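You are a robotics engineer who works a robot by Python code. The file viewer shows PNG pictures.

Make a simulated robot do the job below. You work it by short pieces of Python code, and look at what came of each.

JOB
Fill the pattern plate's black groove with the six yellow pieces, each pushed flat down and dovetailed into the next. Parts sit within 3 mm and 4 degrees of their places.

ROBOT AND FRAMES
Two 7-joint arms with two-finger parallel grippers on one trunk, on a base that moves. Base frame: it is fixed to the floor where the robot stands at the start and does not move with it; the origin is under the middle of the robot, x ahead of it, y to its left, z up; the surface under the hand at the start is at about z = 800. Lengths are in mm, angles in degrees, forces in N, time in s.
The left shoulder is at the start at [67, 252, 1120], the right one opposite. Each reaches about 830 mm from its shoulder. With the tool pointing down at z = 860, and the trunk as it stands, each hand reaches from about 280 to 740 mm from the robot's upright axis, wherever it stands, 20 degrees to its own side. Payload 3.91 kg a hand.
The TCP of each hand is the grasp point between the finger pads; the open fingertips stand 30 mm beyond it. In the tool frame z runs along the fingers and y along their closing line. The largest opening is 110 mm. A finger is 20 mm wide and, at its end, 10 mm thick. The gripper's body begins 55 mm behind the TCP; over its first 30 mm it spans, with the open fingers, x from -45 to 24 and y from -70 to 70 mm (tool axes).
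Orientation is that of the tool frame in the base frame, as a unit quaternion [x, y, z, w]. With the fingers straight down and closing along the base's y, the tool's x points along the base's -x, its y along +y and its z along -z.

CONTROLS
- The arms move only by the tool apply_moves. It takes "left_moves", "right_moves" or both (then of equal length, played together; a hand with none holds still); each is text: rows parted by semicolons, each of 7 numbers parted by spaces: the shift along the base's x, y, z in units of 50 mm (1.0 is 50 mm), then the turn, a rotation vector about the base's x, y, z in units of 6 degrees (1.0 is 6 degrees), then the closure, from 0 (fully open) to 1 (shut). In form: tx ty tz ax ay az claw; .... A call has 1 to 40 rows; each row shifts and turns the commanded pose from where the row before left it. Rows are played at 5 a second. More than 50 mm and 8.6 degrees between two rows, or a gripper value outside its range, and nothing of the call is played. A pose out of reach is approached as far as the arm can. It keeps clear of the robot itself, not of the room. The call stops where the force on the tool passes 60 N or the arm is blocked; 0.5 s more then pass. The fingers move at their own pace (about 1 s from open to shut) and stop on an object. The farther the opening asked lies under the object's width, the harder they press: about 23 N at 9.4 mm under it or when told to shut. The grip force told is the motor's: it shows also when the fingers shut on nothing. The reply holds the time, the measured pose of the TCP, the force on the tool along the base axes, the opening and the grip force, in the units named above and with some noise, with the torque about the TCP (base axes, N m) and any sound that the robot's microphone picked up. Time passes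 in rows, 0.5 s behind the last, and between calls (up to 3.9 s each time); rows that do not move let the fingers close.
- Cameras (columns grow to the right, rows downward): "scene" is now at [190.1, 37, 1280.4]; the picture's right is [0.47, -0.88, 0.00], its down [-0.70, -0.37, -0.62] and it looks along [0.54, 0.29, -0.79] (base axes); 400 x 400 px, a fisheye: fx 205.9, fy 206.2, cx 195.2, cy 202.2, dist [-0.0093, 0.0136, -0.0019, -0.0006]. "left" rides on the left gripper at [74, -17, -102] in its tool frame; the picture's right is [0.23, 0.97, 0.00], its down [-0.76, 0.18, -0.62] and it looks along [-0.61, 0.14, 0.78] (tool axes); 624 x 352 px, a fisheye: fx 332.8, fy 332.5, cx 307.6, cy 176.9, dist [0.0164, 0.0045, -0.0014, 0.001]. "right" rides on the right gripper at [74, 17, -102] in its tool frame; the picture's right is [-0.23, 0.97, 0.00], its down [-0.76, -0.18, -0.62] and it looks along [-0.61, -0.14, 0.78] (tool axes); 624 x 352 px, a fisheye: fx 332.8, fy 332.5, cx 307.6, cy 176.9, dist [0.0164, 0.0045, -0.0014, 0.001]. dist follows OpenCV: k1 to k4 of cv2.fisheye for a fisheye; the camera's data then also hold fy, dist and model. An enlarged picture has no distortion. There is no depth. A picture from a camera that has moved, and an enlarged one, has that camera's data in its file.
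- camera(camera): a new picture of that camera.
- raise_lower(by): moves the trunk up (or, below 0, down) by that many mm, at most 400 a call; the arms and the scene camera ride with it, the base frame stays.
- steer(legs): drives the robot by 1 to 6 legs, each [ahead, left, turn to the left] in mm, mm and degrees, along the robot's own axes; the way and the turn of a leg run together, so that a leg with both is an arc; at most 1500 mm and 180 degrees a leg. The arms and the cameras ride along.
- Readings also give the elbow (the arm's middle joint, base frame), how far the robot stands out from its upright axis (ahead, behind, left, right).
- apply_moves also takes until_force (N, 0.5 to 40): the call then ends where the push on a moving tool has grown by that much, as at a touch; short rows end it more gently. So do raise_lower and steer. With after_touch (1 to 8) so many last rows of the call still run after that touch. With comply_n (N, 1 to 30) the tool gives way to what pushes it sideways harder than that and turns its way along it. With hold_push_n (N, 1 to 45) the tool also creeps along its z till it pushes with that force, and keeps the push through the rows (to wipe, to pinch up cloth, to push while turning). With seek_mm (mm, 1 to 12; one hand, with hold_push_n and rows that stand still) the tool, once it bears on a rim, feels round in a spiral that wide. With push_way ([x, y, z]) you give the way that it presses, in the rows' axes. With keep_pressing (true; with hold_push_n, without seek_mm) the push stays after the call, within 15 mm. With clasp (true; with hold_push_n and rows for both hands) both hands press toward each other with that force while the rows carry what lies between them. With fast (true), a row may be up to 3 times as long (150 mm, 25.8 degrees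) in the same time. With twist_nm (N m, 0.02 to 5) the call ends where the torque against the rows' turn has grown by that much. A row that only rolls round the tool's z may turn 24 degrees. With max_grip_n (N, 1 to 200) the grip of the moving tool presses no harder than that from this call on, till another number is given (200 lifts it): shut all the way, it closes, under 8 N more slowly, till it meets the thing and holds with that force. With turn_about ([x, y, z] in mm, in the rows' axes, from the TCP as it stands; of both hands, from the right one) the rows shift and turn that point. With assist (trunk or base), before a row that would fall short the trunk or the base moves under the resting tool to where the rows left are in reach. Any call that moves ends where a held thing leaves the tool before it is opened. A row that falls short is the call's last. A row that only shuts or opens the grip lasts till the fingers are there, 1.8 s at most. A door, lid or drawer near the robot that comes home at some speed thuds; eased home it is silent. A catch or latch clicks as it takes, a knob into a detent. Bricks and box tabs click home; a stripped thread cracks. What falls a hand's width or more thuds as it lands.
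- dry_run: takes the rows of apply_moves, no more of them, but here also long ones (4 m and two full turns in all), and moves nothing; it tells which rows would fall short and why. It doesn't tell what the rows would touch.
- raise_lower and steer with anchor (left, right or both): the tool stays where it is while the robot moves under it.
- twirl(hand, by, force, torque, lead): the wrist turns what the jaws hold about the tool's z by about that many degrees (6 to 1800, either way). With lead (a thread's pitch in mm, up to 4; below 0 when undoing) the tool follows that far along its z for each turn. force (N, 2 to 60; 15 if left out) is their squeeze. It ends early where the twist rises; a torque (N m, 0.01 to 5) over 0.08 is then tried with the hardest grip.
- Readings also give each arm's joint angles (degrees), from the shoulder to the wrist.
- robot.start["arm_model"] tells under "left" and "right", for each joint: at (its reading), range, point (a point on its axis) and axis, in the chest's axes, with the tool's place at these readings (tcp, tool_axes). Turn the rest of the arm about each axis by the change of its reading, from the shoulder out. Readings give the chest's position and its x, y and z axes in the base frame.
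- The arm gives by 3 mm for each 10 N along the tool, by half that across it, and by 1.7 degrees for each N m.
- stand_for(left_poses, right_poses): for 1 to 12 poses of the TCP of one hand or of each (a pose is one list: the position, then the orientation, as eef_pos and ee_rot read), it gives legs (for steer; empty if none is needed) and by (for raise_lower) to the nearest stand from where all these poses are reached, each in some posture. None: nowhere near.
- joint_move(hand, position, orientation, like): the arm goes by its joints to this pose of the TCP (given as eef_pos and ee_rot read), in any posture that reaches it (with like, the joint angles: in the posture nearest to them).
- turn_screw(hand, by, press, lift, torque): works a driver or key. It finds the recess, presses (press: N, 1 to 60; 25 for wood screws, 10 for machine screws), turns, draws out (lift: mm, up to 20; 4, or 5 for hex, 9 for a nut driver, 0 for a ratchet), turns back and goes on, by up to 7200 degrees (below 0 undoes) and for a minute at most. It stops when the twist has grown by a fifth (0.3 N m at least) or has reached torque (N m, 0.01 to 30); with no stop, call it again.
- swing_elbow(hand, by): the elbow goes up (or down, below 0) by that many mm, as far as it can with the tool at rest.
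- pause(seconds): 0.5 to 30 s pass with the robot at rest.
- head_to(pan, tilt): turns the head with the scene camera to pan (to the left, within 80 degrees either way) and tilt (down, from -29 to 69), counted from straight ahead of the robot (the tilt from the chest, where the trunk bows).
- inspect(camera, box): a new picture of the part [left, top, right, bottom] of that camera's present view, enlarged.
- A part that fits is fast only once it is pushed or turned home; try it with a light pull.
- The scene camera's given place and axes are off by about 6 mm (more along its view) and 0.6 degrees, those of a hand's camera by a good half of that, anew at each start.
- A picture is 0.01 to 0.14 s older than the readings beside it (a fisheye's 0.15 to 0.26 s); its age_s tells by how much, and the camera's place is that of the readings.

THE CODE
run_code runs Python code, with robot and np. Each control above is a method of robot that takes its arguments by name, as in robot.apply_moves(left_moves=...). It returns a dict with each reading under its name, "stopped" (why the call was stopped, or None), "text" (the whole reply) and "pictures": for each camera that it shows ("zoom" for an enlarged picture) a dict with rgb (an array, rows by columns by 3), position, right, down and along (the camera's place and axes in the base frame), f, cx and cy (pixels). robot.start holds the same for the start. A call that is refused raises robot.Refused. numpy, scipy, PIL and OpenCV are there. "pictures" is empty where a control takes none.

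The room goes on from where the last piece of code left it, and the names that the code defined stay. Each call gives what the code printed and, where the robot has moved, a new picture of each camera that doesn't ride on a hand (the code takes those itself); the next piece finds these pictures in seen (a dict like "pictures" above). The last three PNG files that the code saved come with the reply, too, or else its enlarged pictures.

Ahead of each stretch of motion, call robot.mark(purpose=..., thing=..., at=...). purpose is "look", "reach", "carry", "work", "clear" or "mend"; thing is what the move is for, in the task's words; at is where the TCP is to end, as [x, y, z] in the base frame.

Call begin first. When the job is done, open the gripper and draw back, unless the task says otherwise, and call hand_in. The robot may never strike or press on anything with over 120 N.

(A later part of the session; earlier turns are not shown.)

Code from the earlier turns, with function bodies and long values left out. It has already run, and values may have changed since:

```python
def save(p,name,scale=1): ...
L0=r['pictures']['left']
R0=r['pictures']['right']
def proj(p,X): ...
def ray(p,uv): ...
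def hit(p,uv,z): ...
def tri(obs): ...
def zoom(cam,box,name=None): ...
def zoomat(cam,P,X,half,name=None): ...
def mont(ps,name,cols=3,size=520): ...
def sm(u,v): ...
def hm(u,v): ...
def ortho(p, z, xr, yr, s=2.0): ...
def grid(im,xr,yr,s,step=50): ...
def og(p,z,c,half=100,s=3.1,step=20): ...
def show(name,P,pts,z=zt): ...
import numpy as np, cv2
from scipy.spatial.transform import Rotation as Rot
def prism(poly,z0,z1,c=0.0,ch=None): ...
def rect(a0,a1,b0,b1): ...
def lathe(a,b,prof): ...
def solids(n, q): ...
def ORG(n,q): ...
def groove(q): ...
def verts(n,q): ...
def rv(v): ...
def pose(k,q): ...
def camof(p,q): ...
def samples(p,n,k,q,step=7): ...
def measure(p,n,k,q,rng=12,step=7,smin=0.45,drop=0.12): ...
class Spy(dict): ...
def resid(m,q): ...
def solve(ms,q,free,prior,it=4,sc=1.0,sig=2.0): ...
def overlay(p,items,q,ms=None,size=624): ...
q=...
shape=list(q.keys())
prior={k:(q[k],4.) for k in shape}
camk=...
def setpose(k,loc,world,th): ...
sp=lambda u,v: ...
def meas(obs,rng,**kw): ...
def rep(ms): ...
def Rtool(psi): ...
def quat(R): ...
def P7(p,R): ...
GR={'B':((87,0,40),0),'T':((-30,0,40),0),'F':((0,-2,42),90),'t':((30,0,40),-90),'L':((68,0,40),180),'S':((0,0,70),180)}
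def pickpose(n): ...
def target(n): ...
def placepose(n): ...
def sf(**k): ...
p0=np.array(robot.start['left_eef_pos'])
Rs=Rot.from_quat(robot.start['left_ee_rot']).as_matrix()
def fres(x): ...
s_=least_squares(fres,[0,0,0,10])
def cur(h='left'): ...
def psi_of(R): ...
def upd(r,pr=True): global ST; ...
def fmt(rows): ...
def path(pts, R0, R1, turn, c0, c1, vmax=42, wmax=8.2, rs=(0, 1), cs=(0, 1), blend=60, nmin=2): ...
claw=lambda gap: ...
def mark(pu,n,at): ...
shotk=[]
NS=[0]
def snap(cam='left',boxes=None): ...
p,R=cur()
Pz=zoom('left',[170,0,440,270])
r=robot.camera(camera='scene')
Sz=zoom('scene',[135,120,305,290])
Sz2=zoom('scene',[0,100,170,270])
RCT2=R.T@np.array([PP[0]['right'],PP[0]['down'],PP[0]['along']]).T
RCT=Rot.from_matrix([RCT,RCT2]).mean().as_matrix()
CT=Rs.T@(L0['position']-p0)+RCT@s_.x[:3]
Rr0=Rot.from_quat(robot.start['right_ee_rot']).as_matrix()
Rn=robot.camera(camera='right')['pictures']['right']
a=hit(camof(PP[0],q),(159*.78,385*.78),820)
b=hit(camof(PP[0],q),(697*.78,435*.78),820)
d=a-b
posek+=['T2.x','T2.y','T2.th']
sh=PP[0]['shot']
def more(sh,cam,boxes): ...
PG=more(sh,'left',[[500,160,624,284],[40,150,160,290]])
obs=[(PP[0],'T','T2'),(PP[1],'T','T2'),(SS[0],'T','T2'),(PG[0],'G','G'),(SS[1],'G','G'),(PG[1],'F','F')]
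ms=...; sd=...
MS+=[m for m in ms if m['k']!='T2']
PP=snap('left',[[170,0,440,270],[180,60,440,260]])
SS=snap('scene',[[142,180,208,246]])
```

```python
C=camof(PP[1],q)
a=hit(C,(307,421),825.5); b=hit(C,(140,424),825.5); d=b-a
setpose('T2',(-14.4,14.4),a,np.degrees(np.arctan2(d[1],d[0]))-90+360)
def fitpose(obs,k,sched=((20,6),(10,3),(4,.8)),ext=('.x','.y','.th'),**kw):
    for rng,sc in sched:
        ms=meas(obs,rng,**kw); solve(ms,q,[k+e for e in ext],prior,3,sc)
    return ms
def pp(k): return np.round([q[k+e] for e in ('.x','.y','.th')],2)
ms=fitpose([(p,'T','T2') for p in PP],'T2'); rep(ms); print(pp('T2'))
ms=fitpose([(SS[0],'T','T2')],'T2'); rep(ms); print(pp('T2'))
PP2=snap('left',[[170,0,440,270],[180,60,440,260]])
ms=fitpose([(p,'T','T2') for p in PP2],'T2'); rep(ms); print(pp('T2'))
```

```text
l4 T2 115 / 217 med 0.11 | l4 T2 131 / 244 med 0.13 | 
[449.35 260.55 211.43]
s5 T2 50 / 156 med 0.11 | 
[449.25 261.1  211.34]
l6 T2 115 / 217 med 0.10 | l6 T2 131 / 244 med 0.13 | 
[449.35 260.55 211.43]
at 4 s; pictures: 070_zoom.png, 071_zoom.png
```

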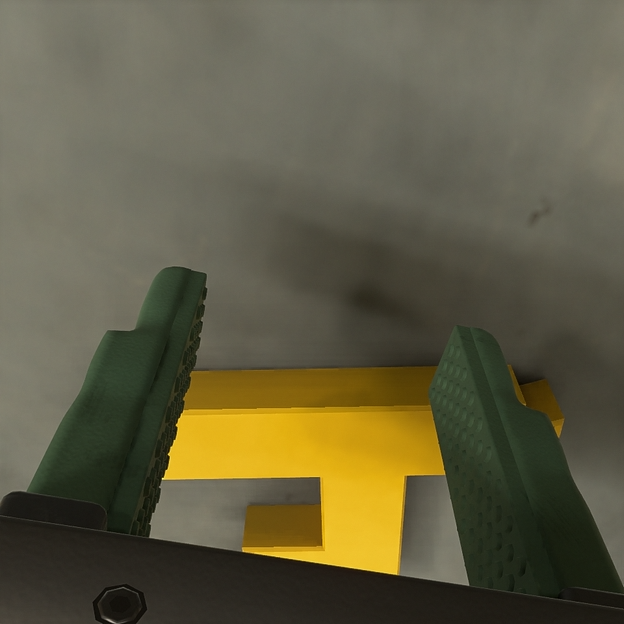

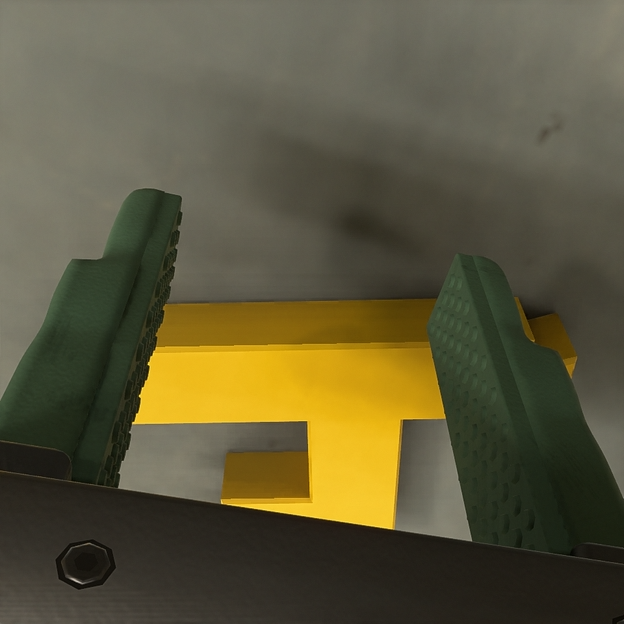

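```python
KEY={n:n for n in GR}; KEY['T']='T2'
def pickpose(n):
    R,t=pose(KEY[n],q); return R@np.array(GR[n][0],float)+t,Rtool(q[KEY[n]+'.th']+GR[n][1])
def tcp_of(P):
    Rg=Rot.from_matrix(np.array([P['right'],P['down'],P['along']]).T@RCT.T).as_matrix()
    return camof(P,q)['position']-Rg@CT,Rg
def wrap(a): return (a+180)%360-180
MS+=ms
p,R=tcp_of(PP2[0]); pg,Rg=pickpose('T'); print(p,pg)
mark('reach','T',pg)
rows=path([p,pg+[0,0,42],pg+[0,0,25]],R,Rg,wrap(psi_of(Rg)-psi_of(R)),claw(56),claw(56),vmax=30)
upd(robot.apply_moves(left_moves=fmt(rows)))
PP=snap('left',[[140,0,470,260],[190,30,420,260]])
old=pp('T2'); obs=[(p,'T','T2') for p in PP]
ms=fitpose(obs,'T2'); rep(ms); print(old,pp('T2'))
p,R=tcp_of(PP[0]); pg,Rg=pickpose('T'); print(p,pg,pg-p,psi_of(Rg)-psi_of(R)); print(R.T@(PP[0]['position']-cur()[0]))
mont([overlay(p,[(n,k)],q,ms) for p,n,k in obs],'m1.png',2,624)
```

```text
[404.91779144 220.17085568 886.1638964 ] [475.80765294 276.71438958 843.22397965]
t 5.5 stop None pos [476.4 275.4 864.1] psi 31.32 tilt [0.11 0.03] F [-1.0, 0.3, 0.1] M [0.03, -0.01, -0.01] gap 55.3 0.1 J [-35.3, 134.8, 42.8, 110.2, -80.6, 58.4, -93.9]
l7 T2 245 / 270 med 0.79 | l7 T2 221 / 263 med 0.72 | 
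[449.35 260.55 211.43] [449.67 260.4  211.37]
[476.73898772 275.38416219 867.02662257] [476.13723015 276.53956411 843.22397965] [ -0.60175756   1.15540191 -23.80264292] -0.11929993472687883
[  73.89093025  -16.81852928 -101.38524301]
at 5 s; pictures: scene, m1.png
```

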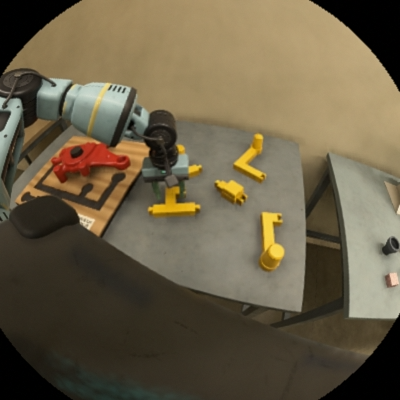

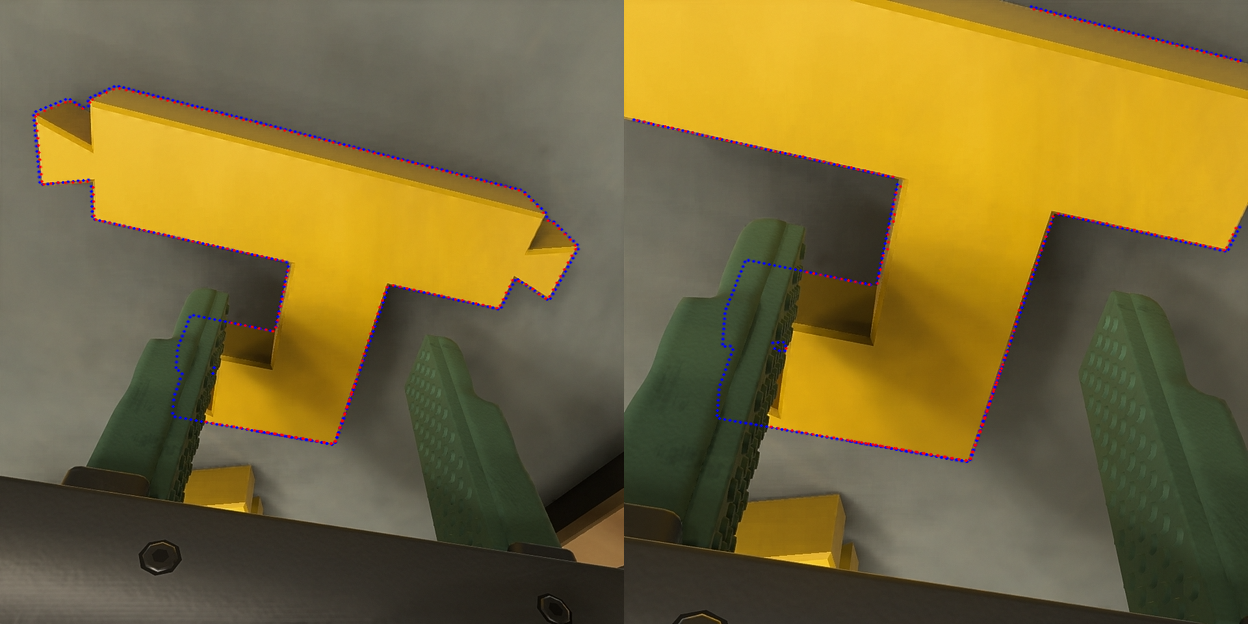

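```python
def addshot(s,st=.7,sr=.06):
    for i in range(3):
        q[f'{s}.t{i}']=0;q[f'{s}.r{i}']=0;prior[f'{s}.t{i}']=(0,st);prior[f'{s}.r{i}']=(0,sr); shotk.extend([f'{s}.t{i}',f'{s}.r{i}'])
addshot('l0')
for k in shotk:
    if '.t' in k and k[0]=='l': prior[k]=(0,.7)
def snap(cam='left',boxes=None):
    NS[0]+=1; s=cam[0]+str(NS[0]); addshot(s)
    out=more(s,cam,boxes)
    for p in out: p['tcp']=cur()
    return out
def ba(obs,sched=((6,2),(4,.8)),pr=('zt','G.x','G.y','G.z','G.th','w','H','g','D','left.t0','left.t1','left.t2'),**kw):
    for rng,sc in sched:
        ms=meas(obs,rng,**kw); sd=solve(MS+ms,q,posek+camk+shape+shotk,prior,2,sc)
    rep(ms); s=obs[0][0]['shot']
    print(', '.join('%s %.2f(%.2f)'%(k,q[k],sd[k]) for k in list(pr)+[f'{s}.{a}{i}' for a in 'tr' for i in range(3)]))
    return ms
PG=more(PP[0]['shot'],'left',[[450,60,624,260]])
ms=ba(obs+[(PG[0],'G','G'),(PP[1],'t','t')],((12,4),(6,2),(4,.8))); MS+=ms
p,R=tcp_of(PP[0]); pg,Rg=pickpose('T'); print(p,pg,pg-p,psi_of(Rg)-psi_of(R))
rows=path([p,pg],R,Rg,0,claw(56),claw(46),vmax=12)+[[0,0,0,0,0,0,1.0]]
upd(robot.apply_moves(left_moves=fmt(rows)))
PH=snap('left',[[120,0,490,260]])
mont([overlay(PH[0],[('T','T2')],q),overlay(PG[0],[('G','G')],q,ms)],'m1.png',2,624)
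print(tcp_of(PH[0])[0])
```

```text
l7 T2 246 / 271 med 0.24 | l7 T2 223 / 265 med 0.36 | l7 G 207 / 230 med 0.19 | l7 t 25 / 46 med 0.12 | 
zt 802.04(1.85), G.x 317.43(1.53), G.y 642.49(1.53), G.z 816.30(1.85), G.th 11.02(0.15), w 14.43(0.05), H 22.84(0.13), g 1.08(0.05), D 7.22(0.14), left.t0 -1.11(1.36), left.t1 -0.93(1.52), left.t2 -1.67(1.49), l7.t0 0.05(0.52), l7.t1 -0.05(0.51), l7.t2 0.50(0.43), l7.r0 -0.01(0.04), l7.r1 0.07(0.05), l7.r2 -0.04(0.04)
[476.78842528 276.16641816 867.46127001] [476.34037704 277.70888853 842.03854587] [ -0.44804825   1.54247037 -25.42272414] -0.09752520158318134
t 7.3 stop None pos [479.  277.  840.2] psi 31.43 tilt [-0.33 -0.09] F [0.0, 1.1, -0.4] M [0.0, 0.0, 0.02] gap 28.6 22.9 J [-39.0, 135.1, 42.9, 108.5, -82.3, 56.7, -94.1]
[477.06633118 277.36334502 843.42631679]
at 7 s; pictures: scene, m1.png
```

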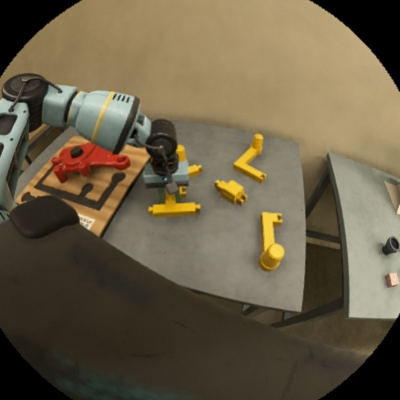

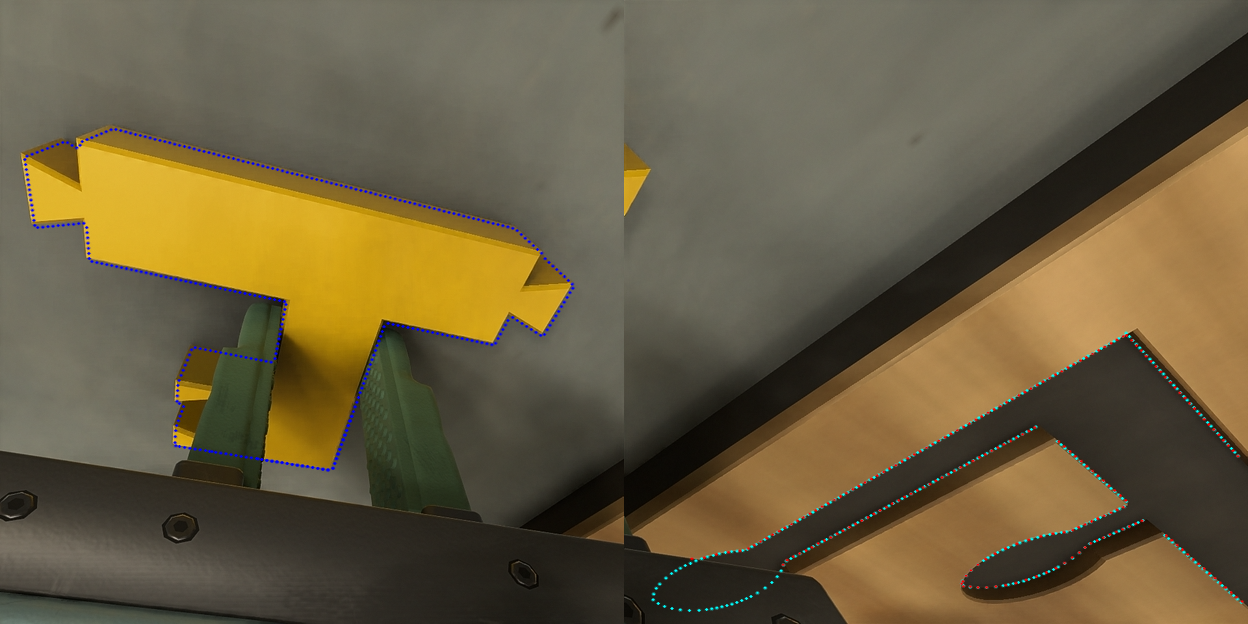

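```python
def carry_rows(n,P,turn,hover,zc=965,via=None,rs=(0.1,0.86)):
    p,R=tcp_of(P); pt,Rt=placepose(n)
    turn=turn+wrap(psi_of(Rt)-psi_of(R)-turn)
    pts=[p,[p[0],p[1],zc]]+(via or [])+[[pt[0],pt[1],zc],pt+[0,0,hover]]
    return path(pts,R,Rt,turn,1,1,rs=rs,vmax=38),pt
rows,pt=carry_rows('T',PH[0],160,14)
d=robot.dry_run(left_moves=fmt(rows))['text']; print(len(rows),d)
if d.startswith('every'):
    mark('carry','T',pt); upd(robot.apply_moves(left_moves=fmt(rows)))
    PH=snap('left',[[120,0,490,260],[30,0,590,300]])
    p,R=tcp_of(PH[0]); print(p,pt)
    def inhand(n,P,k):
        p,R=tcp_of(P); th=psi_of(R)-GR[n][1]; t=p-rv([0,0,th])@np.array(GR[n][0],float)
        for e,v in zip(('.x','.y','.z','.th','.rx','.ry'),list(t)+[th,0,0]): q[k+e]=v
    inhand('T',PH[0],'hT')
    mont([overlay(p,[('T','hT'),('G','G')],q,size=900) for p in PH],'m1.png',2,900)
```

```text
26 every row is in reach
t 12.9 stop None pos [285.1 637.4 866.8] psi -168.98 tilt [-0.25  0.21] F [0.0, 0.0, -1.7] M [0.01, -0.03, 0.01] gap 28.6 23.0 J [-25.8, 66.0, 57.7, 103.0, -103.5, 94.4, 3.5]
[284.16320396 635.53739164 868.89475283] [287.00254417 636.56221785 856.29654096]
at 13 s; pictures: scene, m1.png
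```

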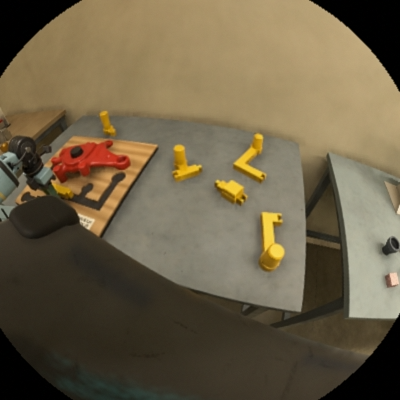

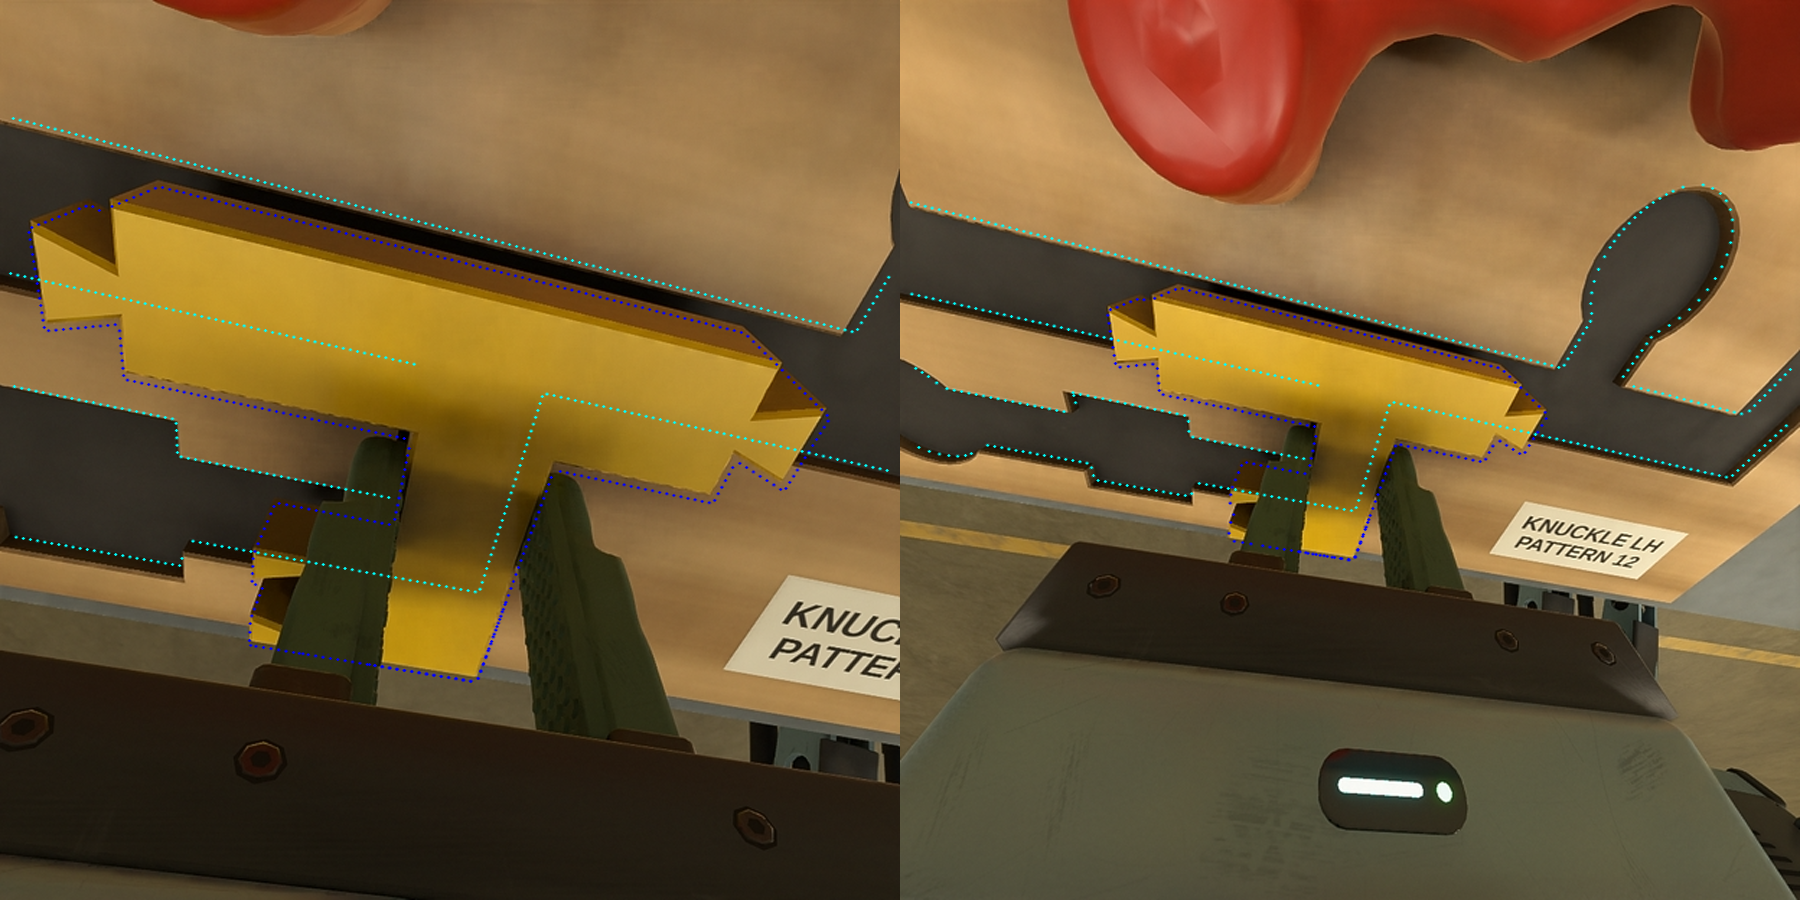

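```python
def masked(p,items,dil=7):
    m=np.ones(p['rgb'].shape[:2],np.uint8); C=camof(p,q)
    for n,k in items:
        R,t=pose(k,q)
        for s in solids(n,q):
            V=s@R.T+t; V=V[(V-C['position'])@C['along']>5]
            if len(V)>=3: cv2.fillConvexPoly(m,cv2.convexHull(np.clip(proj(C,V),-2e4,2e4).astype(np.int32)),0)
    im=cv2.GaussianBlur(np.asarray(p['rgb'],np.float32),(0,0),1.5)
    red=(im[...,1]<0.47*im[...,0])&(im[...,0]>60); green=(im[...,1]>1.08*im[...,0]+1)
    m[cv2.morphologyEx((red|green).astype(np.uint8),cv2.MORPH_OPEN,np.ones((5,5)))>0]=0
    d=dict(p); d['mask']=cv2.erode(m,np.ones((2*dil+1,)*2))>0; return d
E6=('.x','.y','.z','.th','.rx','.ry')
PLACED=[]
sh=PH[0]['shot']
PH+=more(sh,'left',[[20,40,220,240],[420,20,624,224]])
oh=[(masked(PH[0],[],4),'T','hT')]
ms=fitpose(oh,'hT',((12,4),(6,2),(4,.8)),E6,smin=.6); rep(ms); print([round(q['hT'+e],2) for e in E6])
og_=[(masked(p,[('T','hT')]),'G','G') for p in PH]
for rng,sc in ((14,5),(8,2)):
    ms=meas(og_,rng); solve(ms,q,[f'{sh}.t{i}' for i in range(3)],{},2,sc)
print([round(q[f'{sh}.t{i}'],2) for i in range(3)])
ms=ba(og_); MS+=ms
mh=fitpose(oh,'hT',((14,4),(6,2),(4,.8)),E6,smin=.6); rep(mh); print([round(q['hT'+e],2) for e in E6])
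def relerr(n,k):
    R,t=pose(k,q); Rt,tt=target(n); g=np.array(list(GR[n][0][:2])+[0.])
    return np.round(Rt.T@(R@g+t-Rt@g-tt),2),np.round(Rot.from_matrix(Rt.T@R).as_rotvec(degrees=True),2)
print(relerr('T','hT'))
print(', '.join('%s %.2f'%(k,q[k]) for k in shape+camk))
mont([overlay(p,[(n,k)],q,ms+mh) for p,n,k in oh+og_],'m1.png',3,624)
```

```text
l9 hT 235 / 265 med 0.16 | 
[np.float64(315.24), np.float64(642.01), np.float64(827.07), np.float64(-349.01), np.float64(-0.09), np.float64(0.83)]
[np.float64(1.78), np.float64(-0.4), np.float64(2.56)]
l9 G 132 / 275 med 0.23 | l9 G 195 / 302 med 0.24 | l9 G 229 / 290 med 0.14 | l9 G 250 / 266 med 0.30 | 
zt 800.99(1.82), G.x 316.54(0.66), G.y 643.06(0.63), G.z 814.99(1.80), G.th 11.03(0.15), w 14.46(0.05), H 22.93(0.13), g 1.11(0.04), D 7.32(0.14), left.t0 -0.61(0.66), left.t1 -1.65(1.19), left.t2 -2.08(1.33), l9.t0 0.07(0.68), l9.t1 -0.08(0.68), l9.t2 1.56(0.39), l9.r0 0.02(0.04), l9.r1 0.00(0.05), l9.r2 0.02(0.04)
l9 hT 235 / 265 med 0.15 | 
[np.float64(316.11), np.float64(641.92), np.float64(828.12), np.float64(-348.98), np.float64(-0.0), np.float64(0.85)]
(array([-0.64, -1.02, 13.59]), array([ 0.16,  0.84, -0.02]))
w 14.46, H 22.93, tn 4.16, te 8.41, tl 12.99, sn 5.55, se 9.81, sl 13.00, row -64.91, T0 -49.46, T1 69.32, T2 44.46, t0 -42.53, t1 41.36, ta 51.82, tR 22.46, tr0 19.93, tr1 16.77, th 82.65, tc 3.07, Ba 127.65, B1 44.44, BR 25.43, Br0 22.70, Br1 19.75, Bh 72.97, Bc 3.05, La 133.84, L0 -99.33, LR 22.44, Lr0 19.89, Lr1 16.52, Lh 72.71, Lc 3.03, F0 -49.34, F1 44.43, Fa 24.46, Fb 24.49, Fa2 22.72, Fb2 22.76, Fh 39.19, S0 -48.06, SR 25.50, Sr0 15.49, Sr1 19.68, Sh 107.10, Sc 2.49, tb -91.88, Bb -179.80, Lb 170.02, Fpos 94.98, Sb 190.10, g 1.11, D 7.32, gc 0.78, scene.t0 1.56, scene.r0 0.12, scene.t1 3.46, scene.r1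 -0.86, scene.t2 -5.60, scene.r2 0.43, left.t0 -0.61, left.r0 0.28, left.t1 -1.65, left.r1 -0.19, left.t2 -2.08, left.r2 0.05, right.t0 1.36, right.r0 -0.08, right.t1 -1.22, right.r1 -0.07, right.t2 1.20, right.r2 -0.17
at 13 s; pictures: m1.png
```

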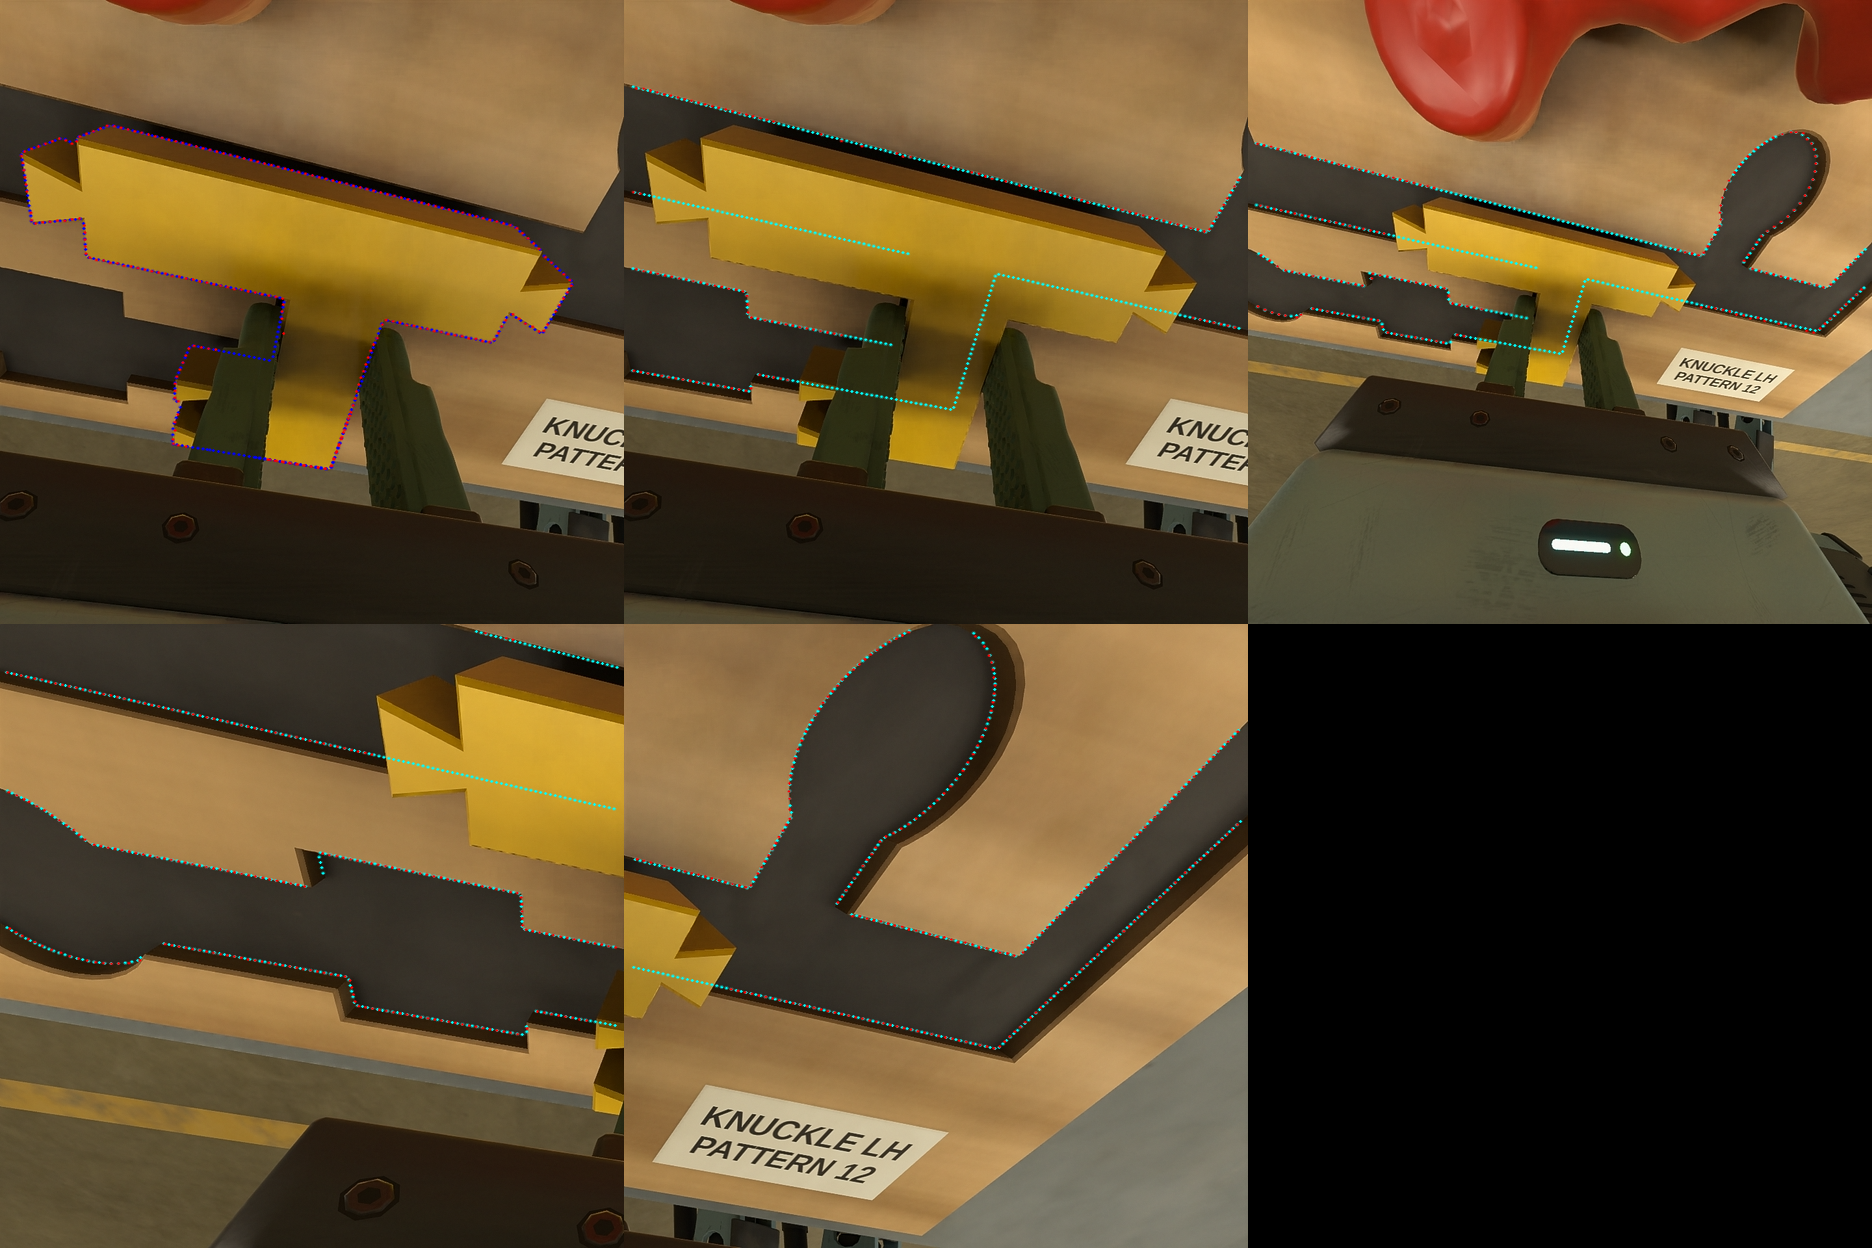

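```python
def correction(n,k,P,off=(0,0),dth=0):
    R,t=pose(k,q); Rt,tt=target(n); tt=tt+Rt@np.array([off[0],off[1],0.]); Rt=Rt@rv([0,0,dth]); p,_=tcp_of(P)
    return Rt@R.T@(p-t)+tt-p,Rot.from_matrix(Rt@R.T).as_rotvec(degrees=True),p
def insert(n,k,P,first=2.0,extra=4,force=8,step=3.0,**kw):
    d,w,p=correction(n,k,P,**kw)
    rows=[[d[0]/100,d[1]/100,-first/100]+list(w/12)+[1]]*2
    rem=-d[2]-first+extra; m=int(np.ceil(rem/step))
    rows+=[[0,0,-rem/m/50,0,0,0,1]]*m
    mark('work',n,p+d); z0=cur()[0][2]
    r=upd(robot.apply_moves(left_moves=fmt(rows),until_force=force)); print('wanted dz %.1f got %.1f'%(d[2],cur()[0][2]-z0))
    for l in r['text'].split('\n'):
        if 'sound' in l or 'heard' in l: print(l)
def follow(k,Pold,Pnew):
    R,t=pose(k,q); p0_,R0_=tcp_of(Pold); p1,R1=tcp_of(Pnew); M=R1@R0_.T; R=M@R; t=M@(t-p0_)+p1
    th=np.degrees(np.arctan2(R[1,0],R[0,0])); w=Rot.from_matrix(R@rv([0,0,-th])).as_rotvec(degrees=True)
    for e,v in zip(E6,list(t)+[th,w[0],w[1]]): q[k+e]=v
def look(n,boxes,Pold=None,nh=1,full=False,smin=.6,big=14):
    k='h'+n; PH=snap('left',boxes); sh=PH[0]['shot']
    if Pold is None: inhand(n,PH[0],k)
    else: follow(k,Pold,PH[0])
    oh=[(masked(p,PLACED,4),n,k) for p in PH[:nh]]
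    fitpose(oh,k,((big,4),(6,2)),E6,smin=smin)
    og_=[(masked(p,[(n,k)]+PLACED,9),'G','G') for p in PH]; fr=[f'{sh}.t{i}' for i in range(3)]
    before=tcp_of(PH[0])[0]
    for rng,sc in ((big,5),(8,2)):
        ms=meas(og_,rng); solve(ms,q,fr,{},2,sc)
    if full: ms=ba(og_); MS.extend(ms)
    else:
        ms=meas(og_,4); solve(ms,q,fr+[f'{sh}.r{i}' for i in range(3)],{**prior,**{f:(0,3) for f in fr}},3,.8); rep(ms); print('shot',[round(float(q[f]),2) for f in fr])
    for e,v in zip(E6,tcp_of(PH[0])[0]-before): q[k+e]+=v
    oh=[(masked(p,PLACED,4),n,k) for p in PH[:nh]]
    mh=fitpose(oh,k,((6,2),(4,.8)),E6,smin=smin); rep(mh); print('ERR',relerr(n,k))
    mont([overlay(p,[(n,k),('G','G')]+PLACED,q,[dict(m,p=p) for m in ms+mh if m['p']['rgb'] is p['rgb']],size=780) for p in PH],'m1.png',2,780)
    return PH
BT=[[120,0,490,260],[30,0,590,300],[20,40,220,240],[420,20,624,224]]
insert('T','hT',PH[0])
PH=look('T',BT,PH[0])
```

```text
t 15.2 stop stopped in row 8 (left hand): the force on the tool changed by as much as was asked; the commanded pose now lies on the row's line, as far along as the tool got pos [285.  637.9 856.2] psi -169.09 tilt [ 0.7  -0.05] F [2.0, -2.5, 0.1] M [-0.04, 0.05, 0.02] gap 28.6 22.9 J [-25.5, 65.5, 56.1, 102.1, -103.8, 92.2, 2.6]
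wanted dz -13.6 got -10.6
l10 G 82 / 285 med 0.11 | l10 G 191 / 308 med 0.22 | l10 G 232 / 302 med 0.11 | l10 G 251 / 272 med 0.29 | 
shot [2.16, 0.38, 0.41]
l10 hT 226 / 265 med 0.41 | 
ERR (array([0.41, 0.96, 1.02]), array([-0.52,  0.36,  0.17]))
at 15 s; pictures: scene, m1.png
```

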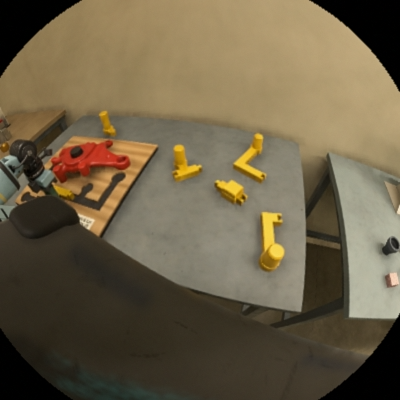

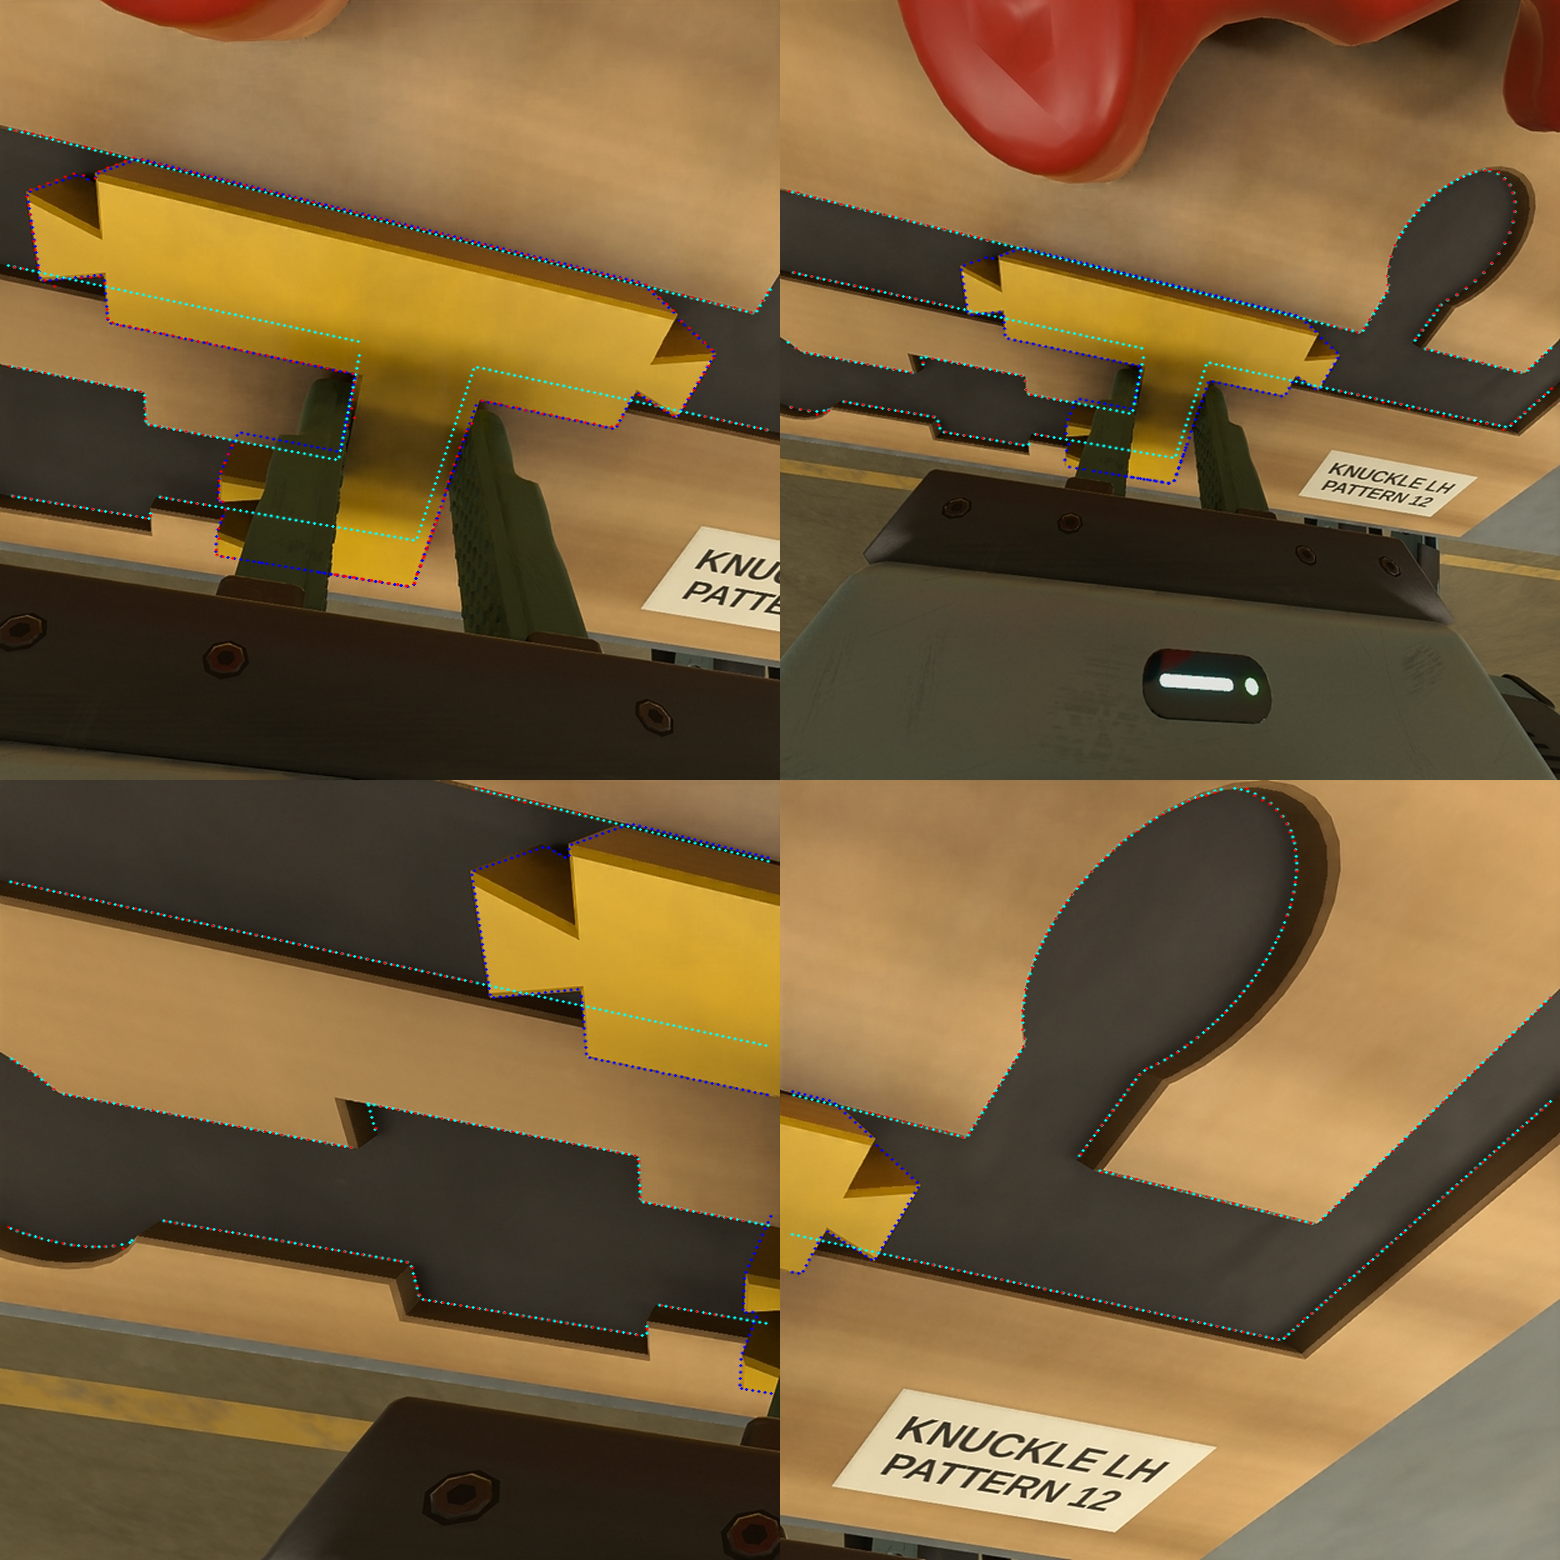

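```python
_samples0=samples
def samples(p,n,k,q,step=7):
    S=_samples0(p,n,k,q,step)
    if n=='G' or not S: return S
    R,t=pose(k,q); RG,tG=pose('G',q); top=tG[2]+q['D']-.5
    if t[2]<tG[2]-6 or t[2]>top+4: return S
    C=camof(p,q); V=verts(n,q)@R.T+t; U=proj(C,V); Gp=groove(q).astype(np.float32); out=[]
    for s in S:
        i,j,x,_=s; f=np.linalg.norm(x-U[i])/np.linalg.norm(U[j]-U[i]); z=V[i,2]+f*(V[j,2]-V[i,2])
        if z<top:
            h=RG.T@(hit(C,x,top)-tG)
            if cv2.pointPolygonTest(Gp,(float(h[0]),float(h[1])),True)<1.2: continue
        out.append(s)
    return out
def nudge(da,db,dz,w=(0,0,0),n=2,**kw):
    RG=pose('G',q)[0]; d=RG@np.array([da,db,dz]); w=RG@np.array(w,float)
    return [list(d/50/n)+list(w/6/n)+[1]]*n
rows=nudge(-.2,-1.1,0,(0,0,-.1),1)+nudge(0,0,-4,n=3)+[[0,0,0,0,0,0,1]]
upd(robot.apply_moves(left_moves=fmt(rows)))
PH=look('T',BT,PH[0])
```

```text
t 16.2 stop None pos [285.  637.6 856. ] psi -168.98 tilt [0.78 0.31] F [-3.6, 3.3, 8.6] M [-0.03, 0.13, 0.01] gap 28.6 23.3 J [-25.5, 65.4, 56.0, 102.4, -104.2, 91.9, 2.9]
l11 G 84 / 274 med 0.27 | l11 G 187 / 302 med 0.21 | l11 G 231 / 300 med 0.26 | l11 G 252 / 274 med 0.31 | 
shot [-0.13, -0.02, 1.0]
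l11 hT 159 / 184 med 0.22 | 
ERR (array([0.71, 0.94, 1.09]), array([-0.1 , -0.05,  0.03]))
at 16 s; pictures: scene, m1.png
```

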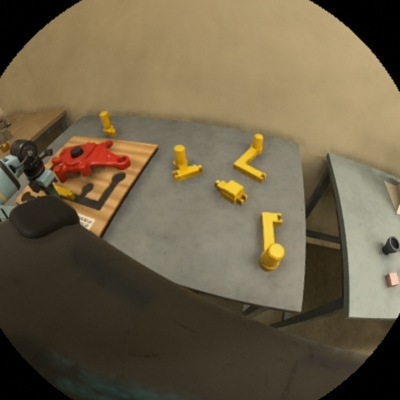

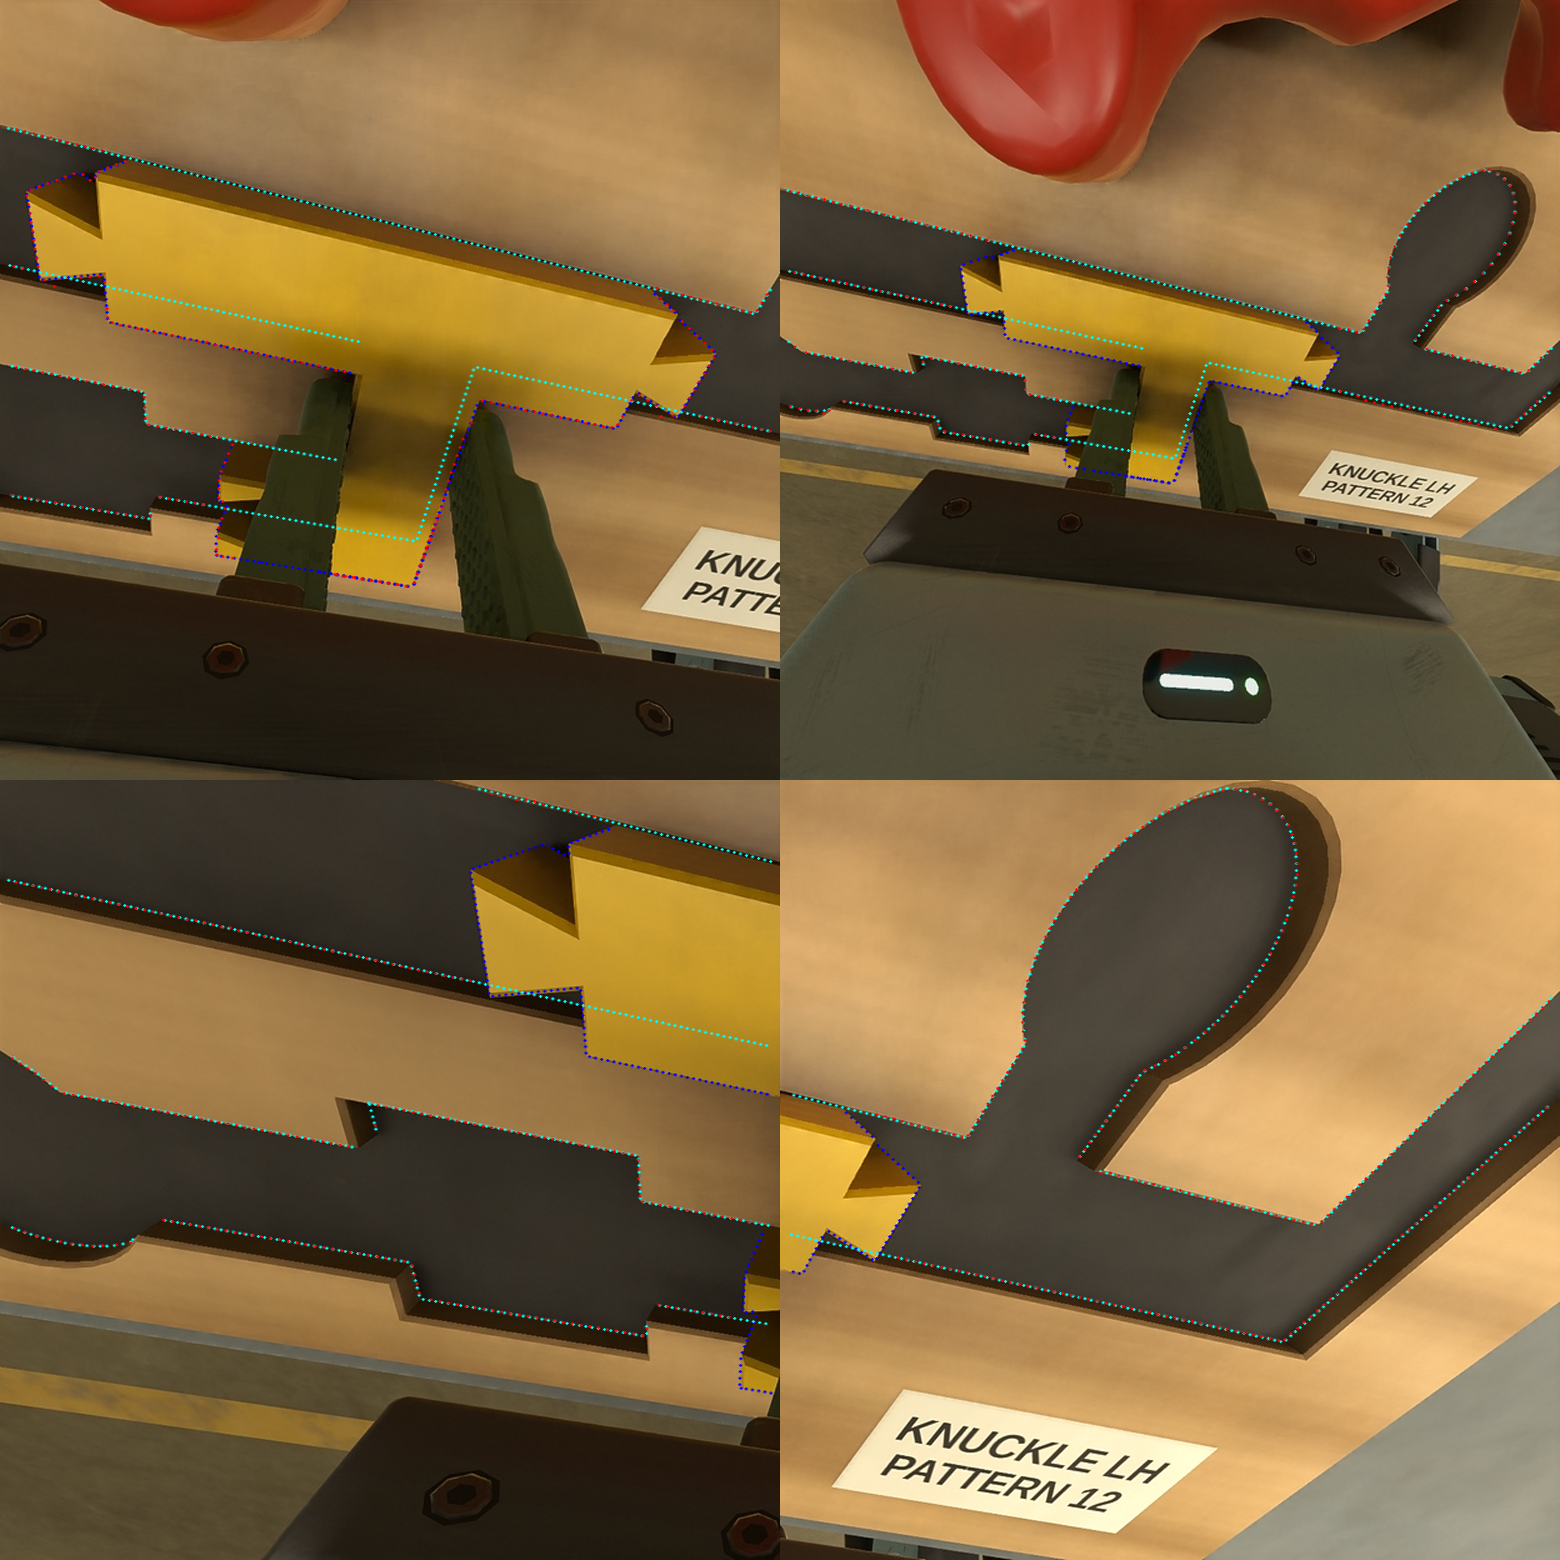

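```python
SS=snap('scene',[[30,160,96,226],[44,172,84,212],[66,160,132,226]])
sh=SS[0]['shot']
og_=[(masked(p,[('T','hT')],5),'G','G') for p in SS]; fr=[f'{sh}.{a}{i}' for a in 'tr' for i in range(3)]
for rng,sc in ((8,2),(4,.6)):
    ms=meas(og_,rng); solve(ms,q,fr,prior,3,sc)
rep(ms); print([round(float(q[f]),2) for f in fr])
oh=[(masked(p,[],3),'T','hT') for p in (SS[0],SS[1])]
mh=meas(oh,5,smin=.6); rep(mh)
mont([overlay(p,[('T','hT'),('G','G')],q,[dict(m,p=p) for m in ms+mh if m['p']['rgb'] is p['rgb']],size=900) for p in SS[:2]],'m1.png',2,900)
PZ=more(PH[0]['shot'],'left',[[130,20,234,124],[400,70,504,174]])
mont(PZ,'m2.png',2,900)
oh2=oh+[(masked(p,[],4),'T','hT') for p in [PH[0]]+PZ]
mh=fitpose(oh2,'hT',((6,2),(4,.8)),E6,smin=.6); rep(mh); print('ERR',relerr('T','hT'))
```

```text
s12 G 82 / 253 med 0.21 | s12 G 39 / 213 med 0.31 | s12 G 149 / 165 med 0.13 | 
[-0.1, -0.18, 0.02, 0.01, 0.0, 0.01]
s12 hT 26 / 53 med 0.18 | s12 hT 41 / 85 med 0.36 | 
s12 hT 26 / 53 med 0.14 | s12 hT 44 / 87 med 0.32 | l11 hT 159 / 184 med 0.37 | l11 hT 116 / 127 med 0.35 | l11 hT 105 / 119 med 0.40 | 
ERR (array([0.76, 0.84, 0.96]), array([ 0.14, -0.42, -0.03]))
at 16 s; pictures: m1.png, m2.png
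```

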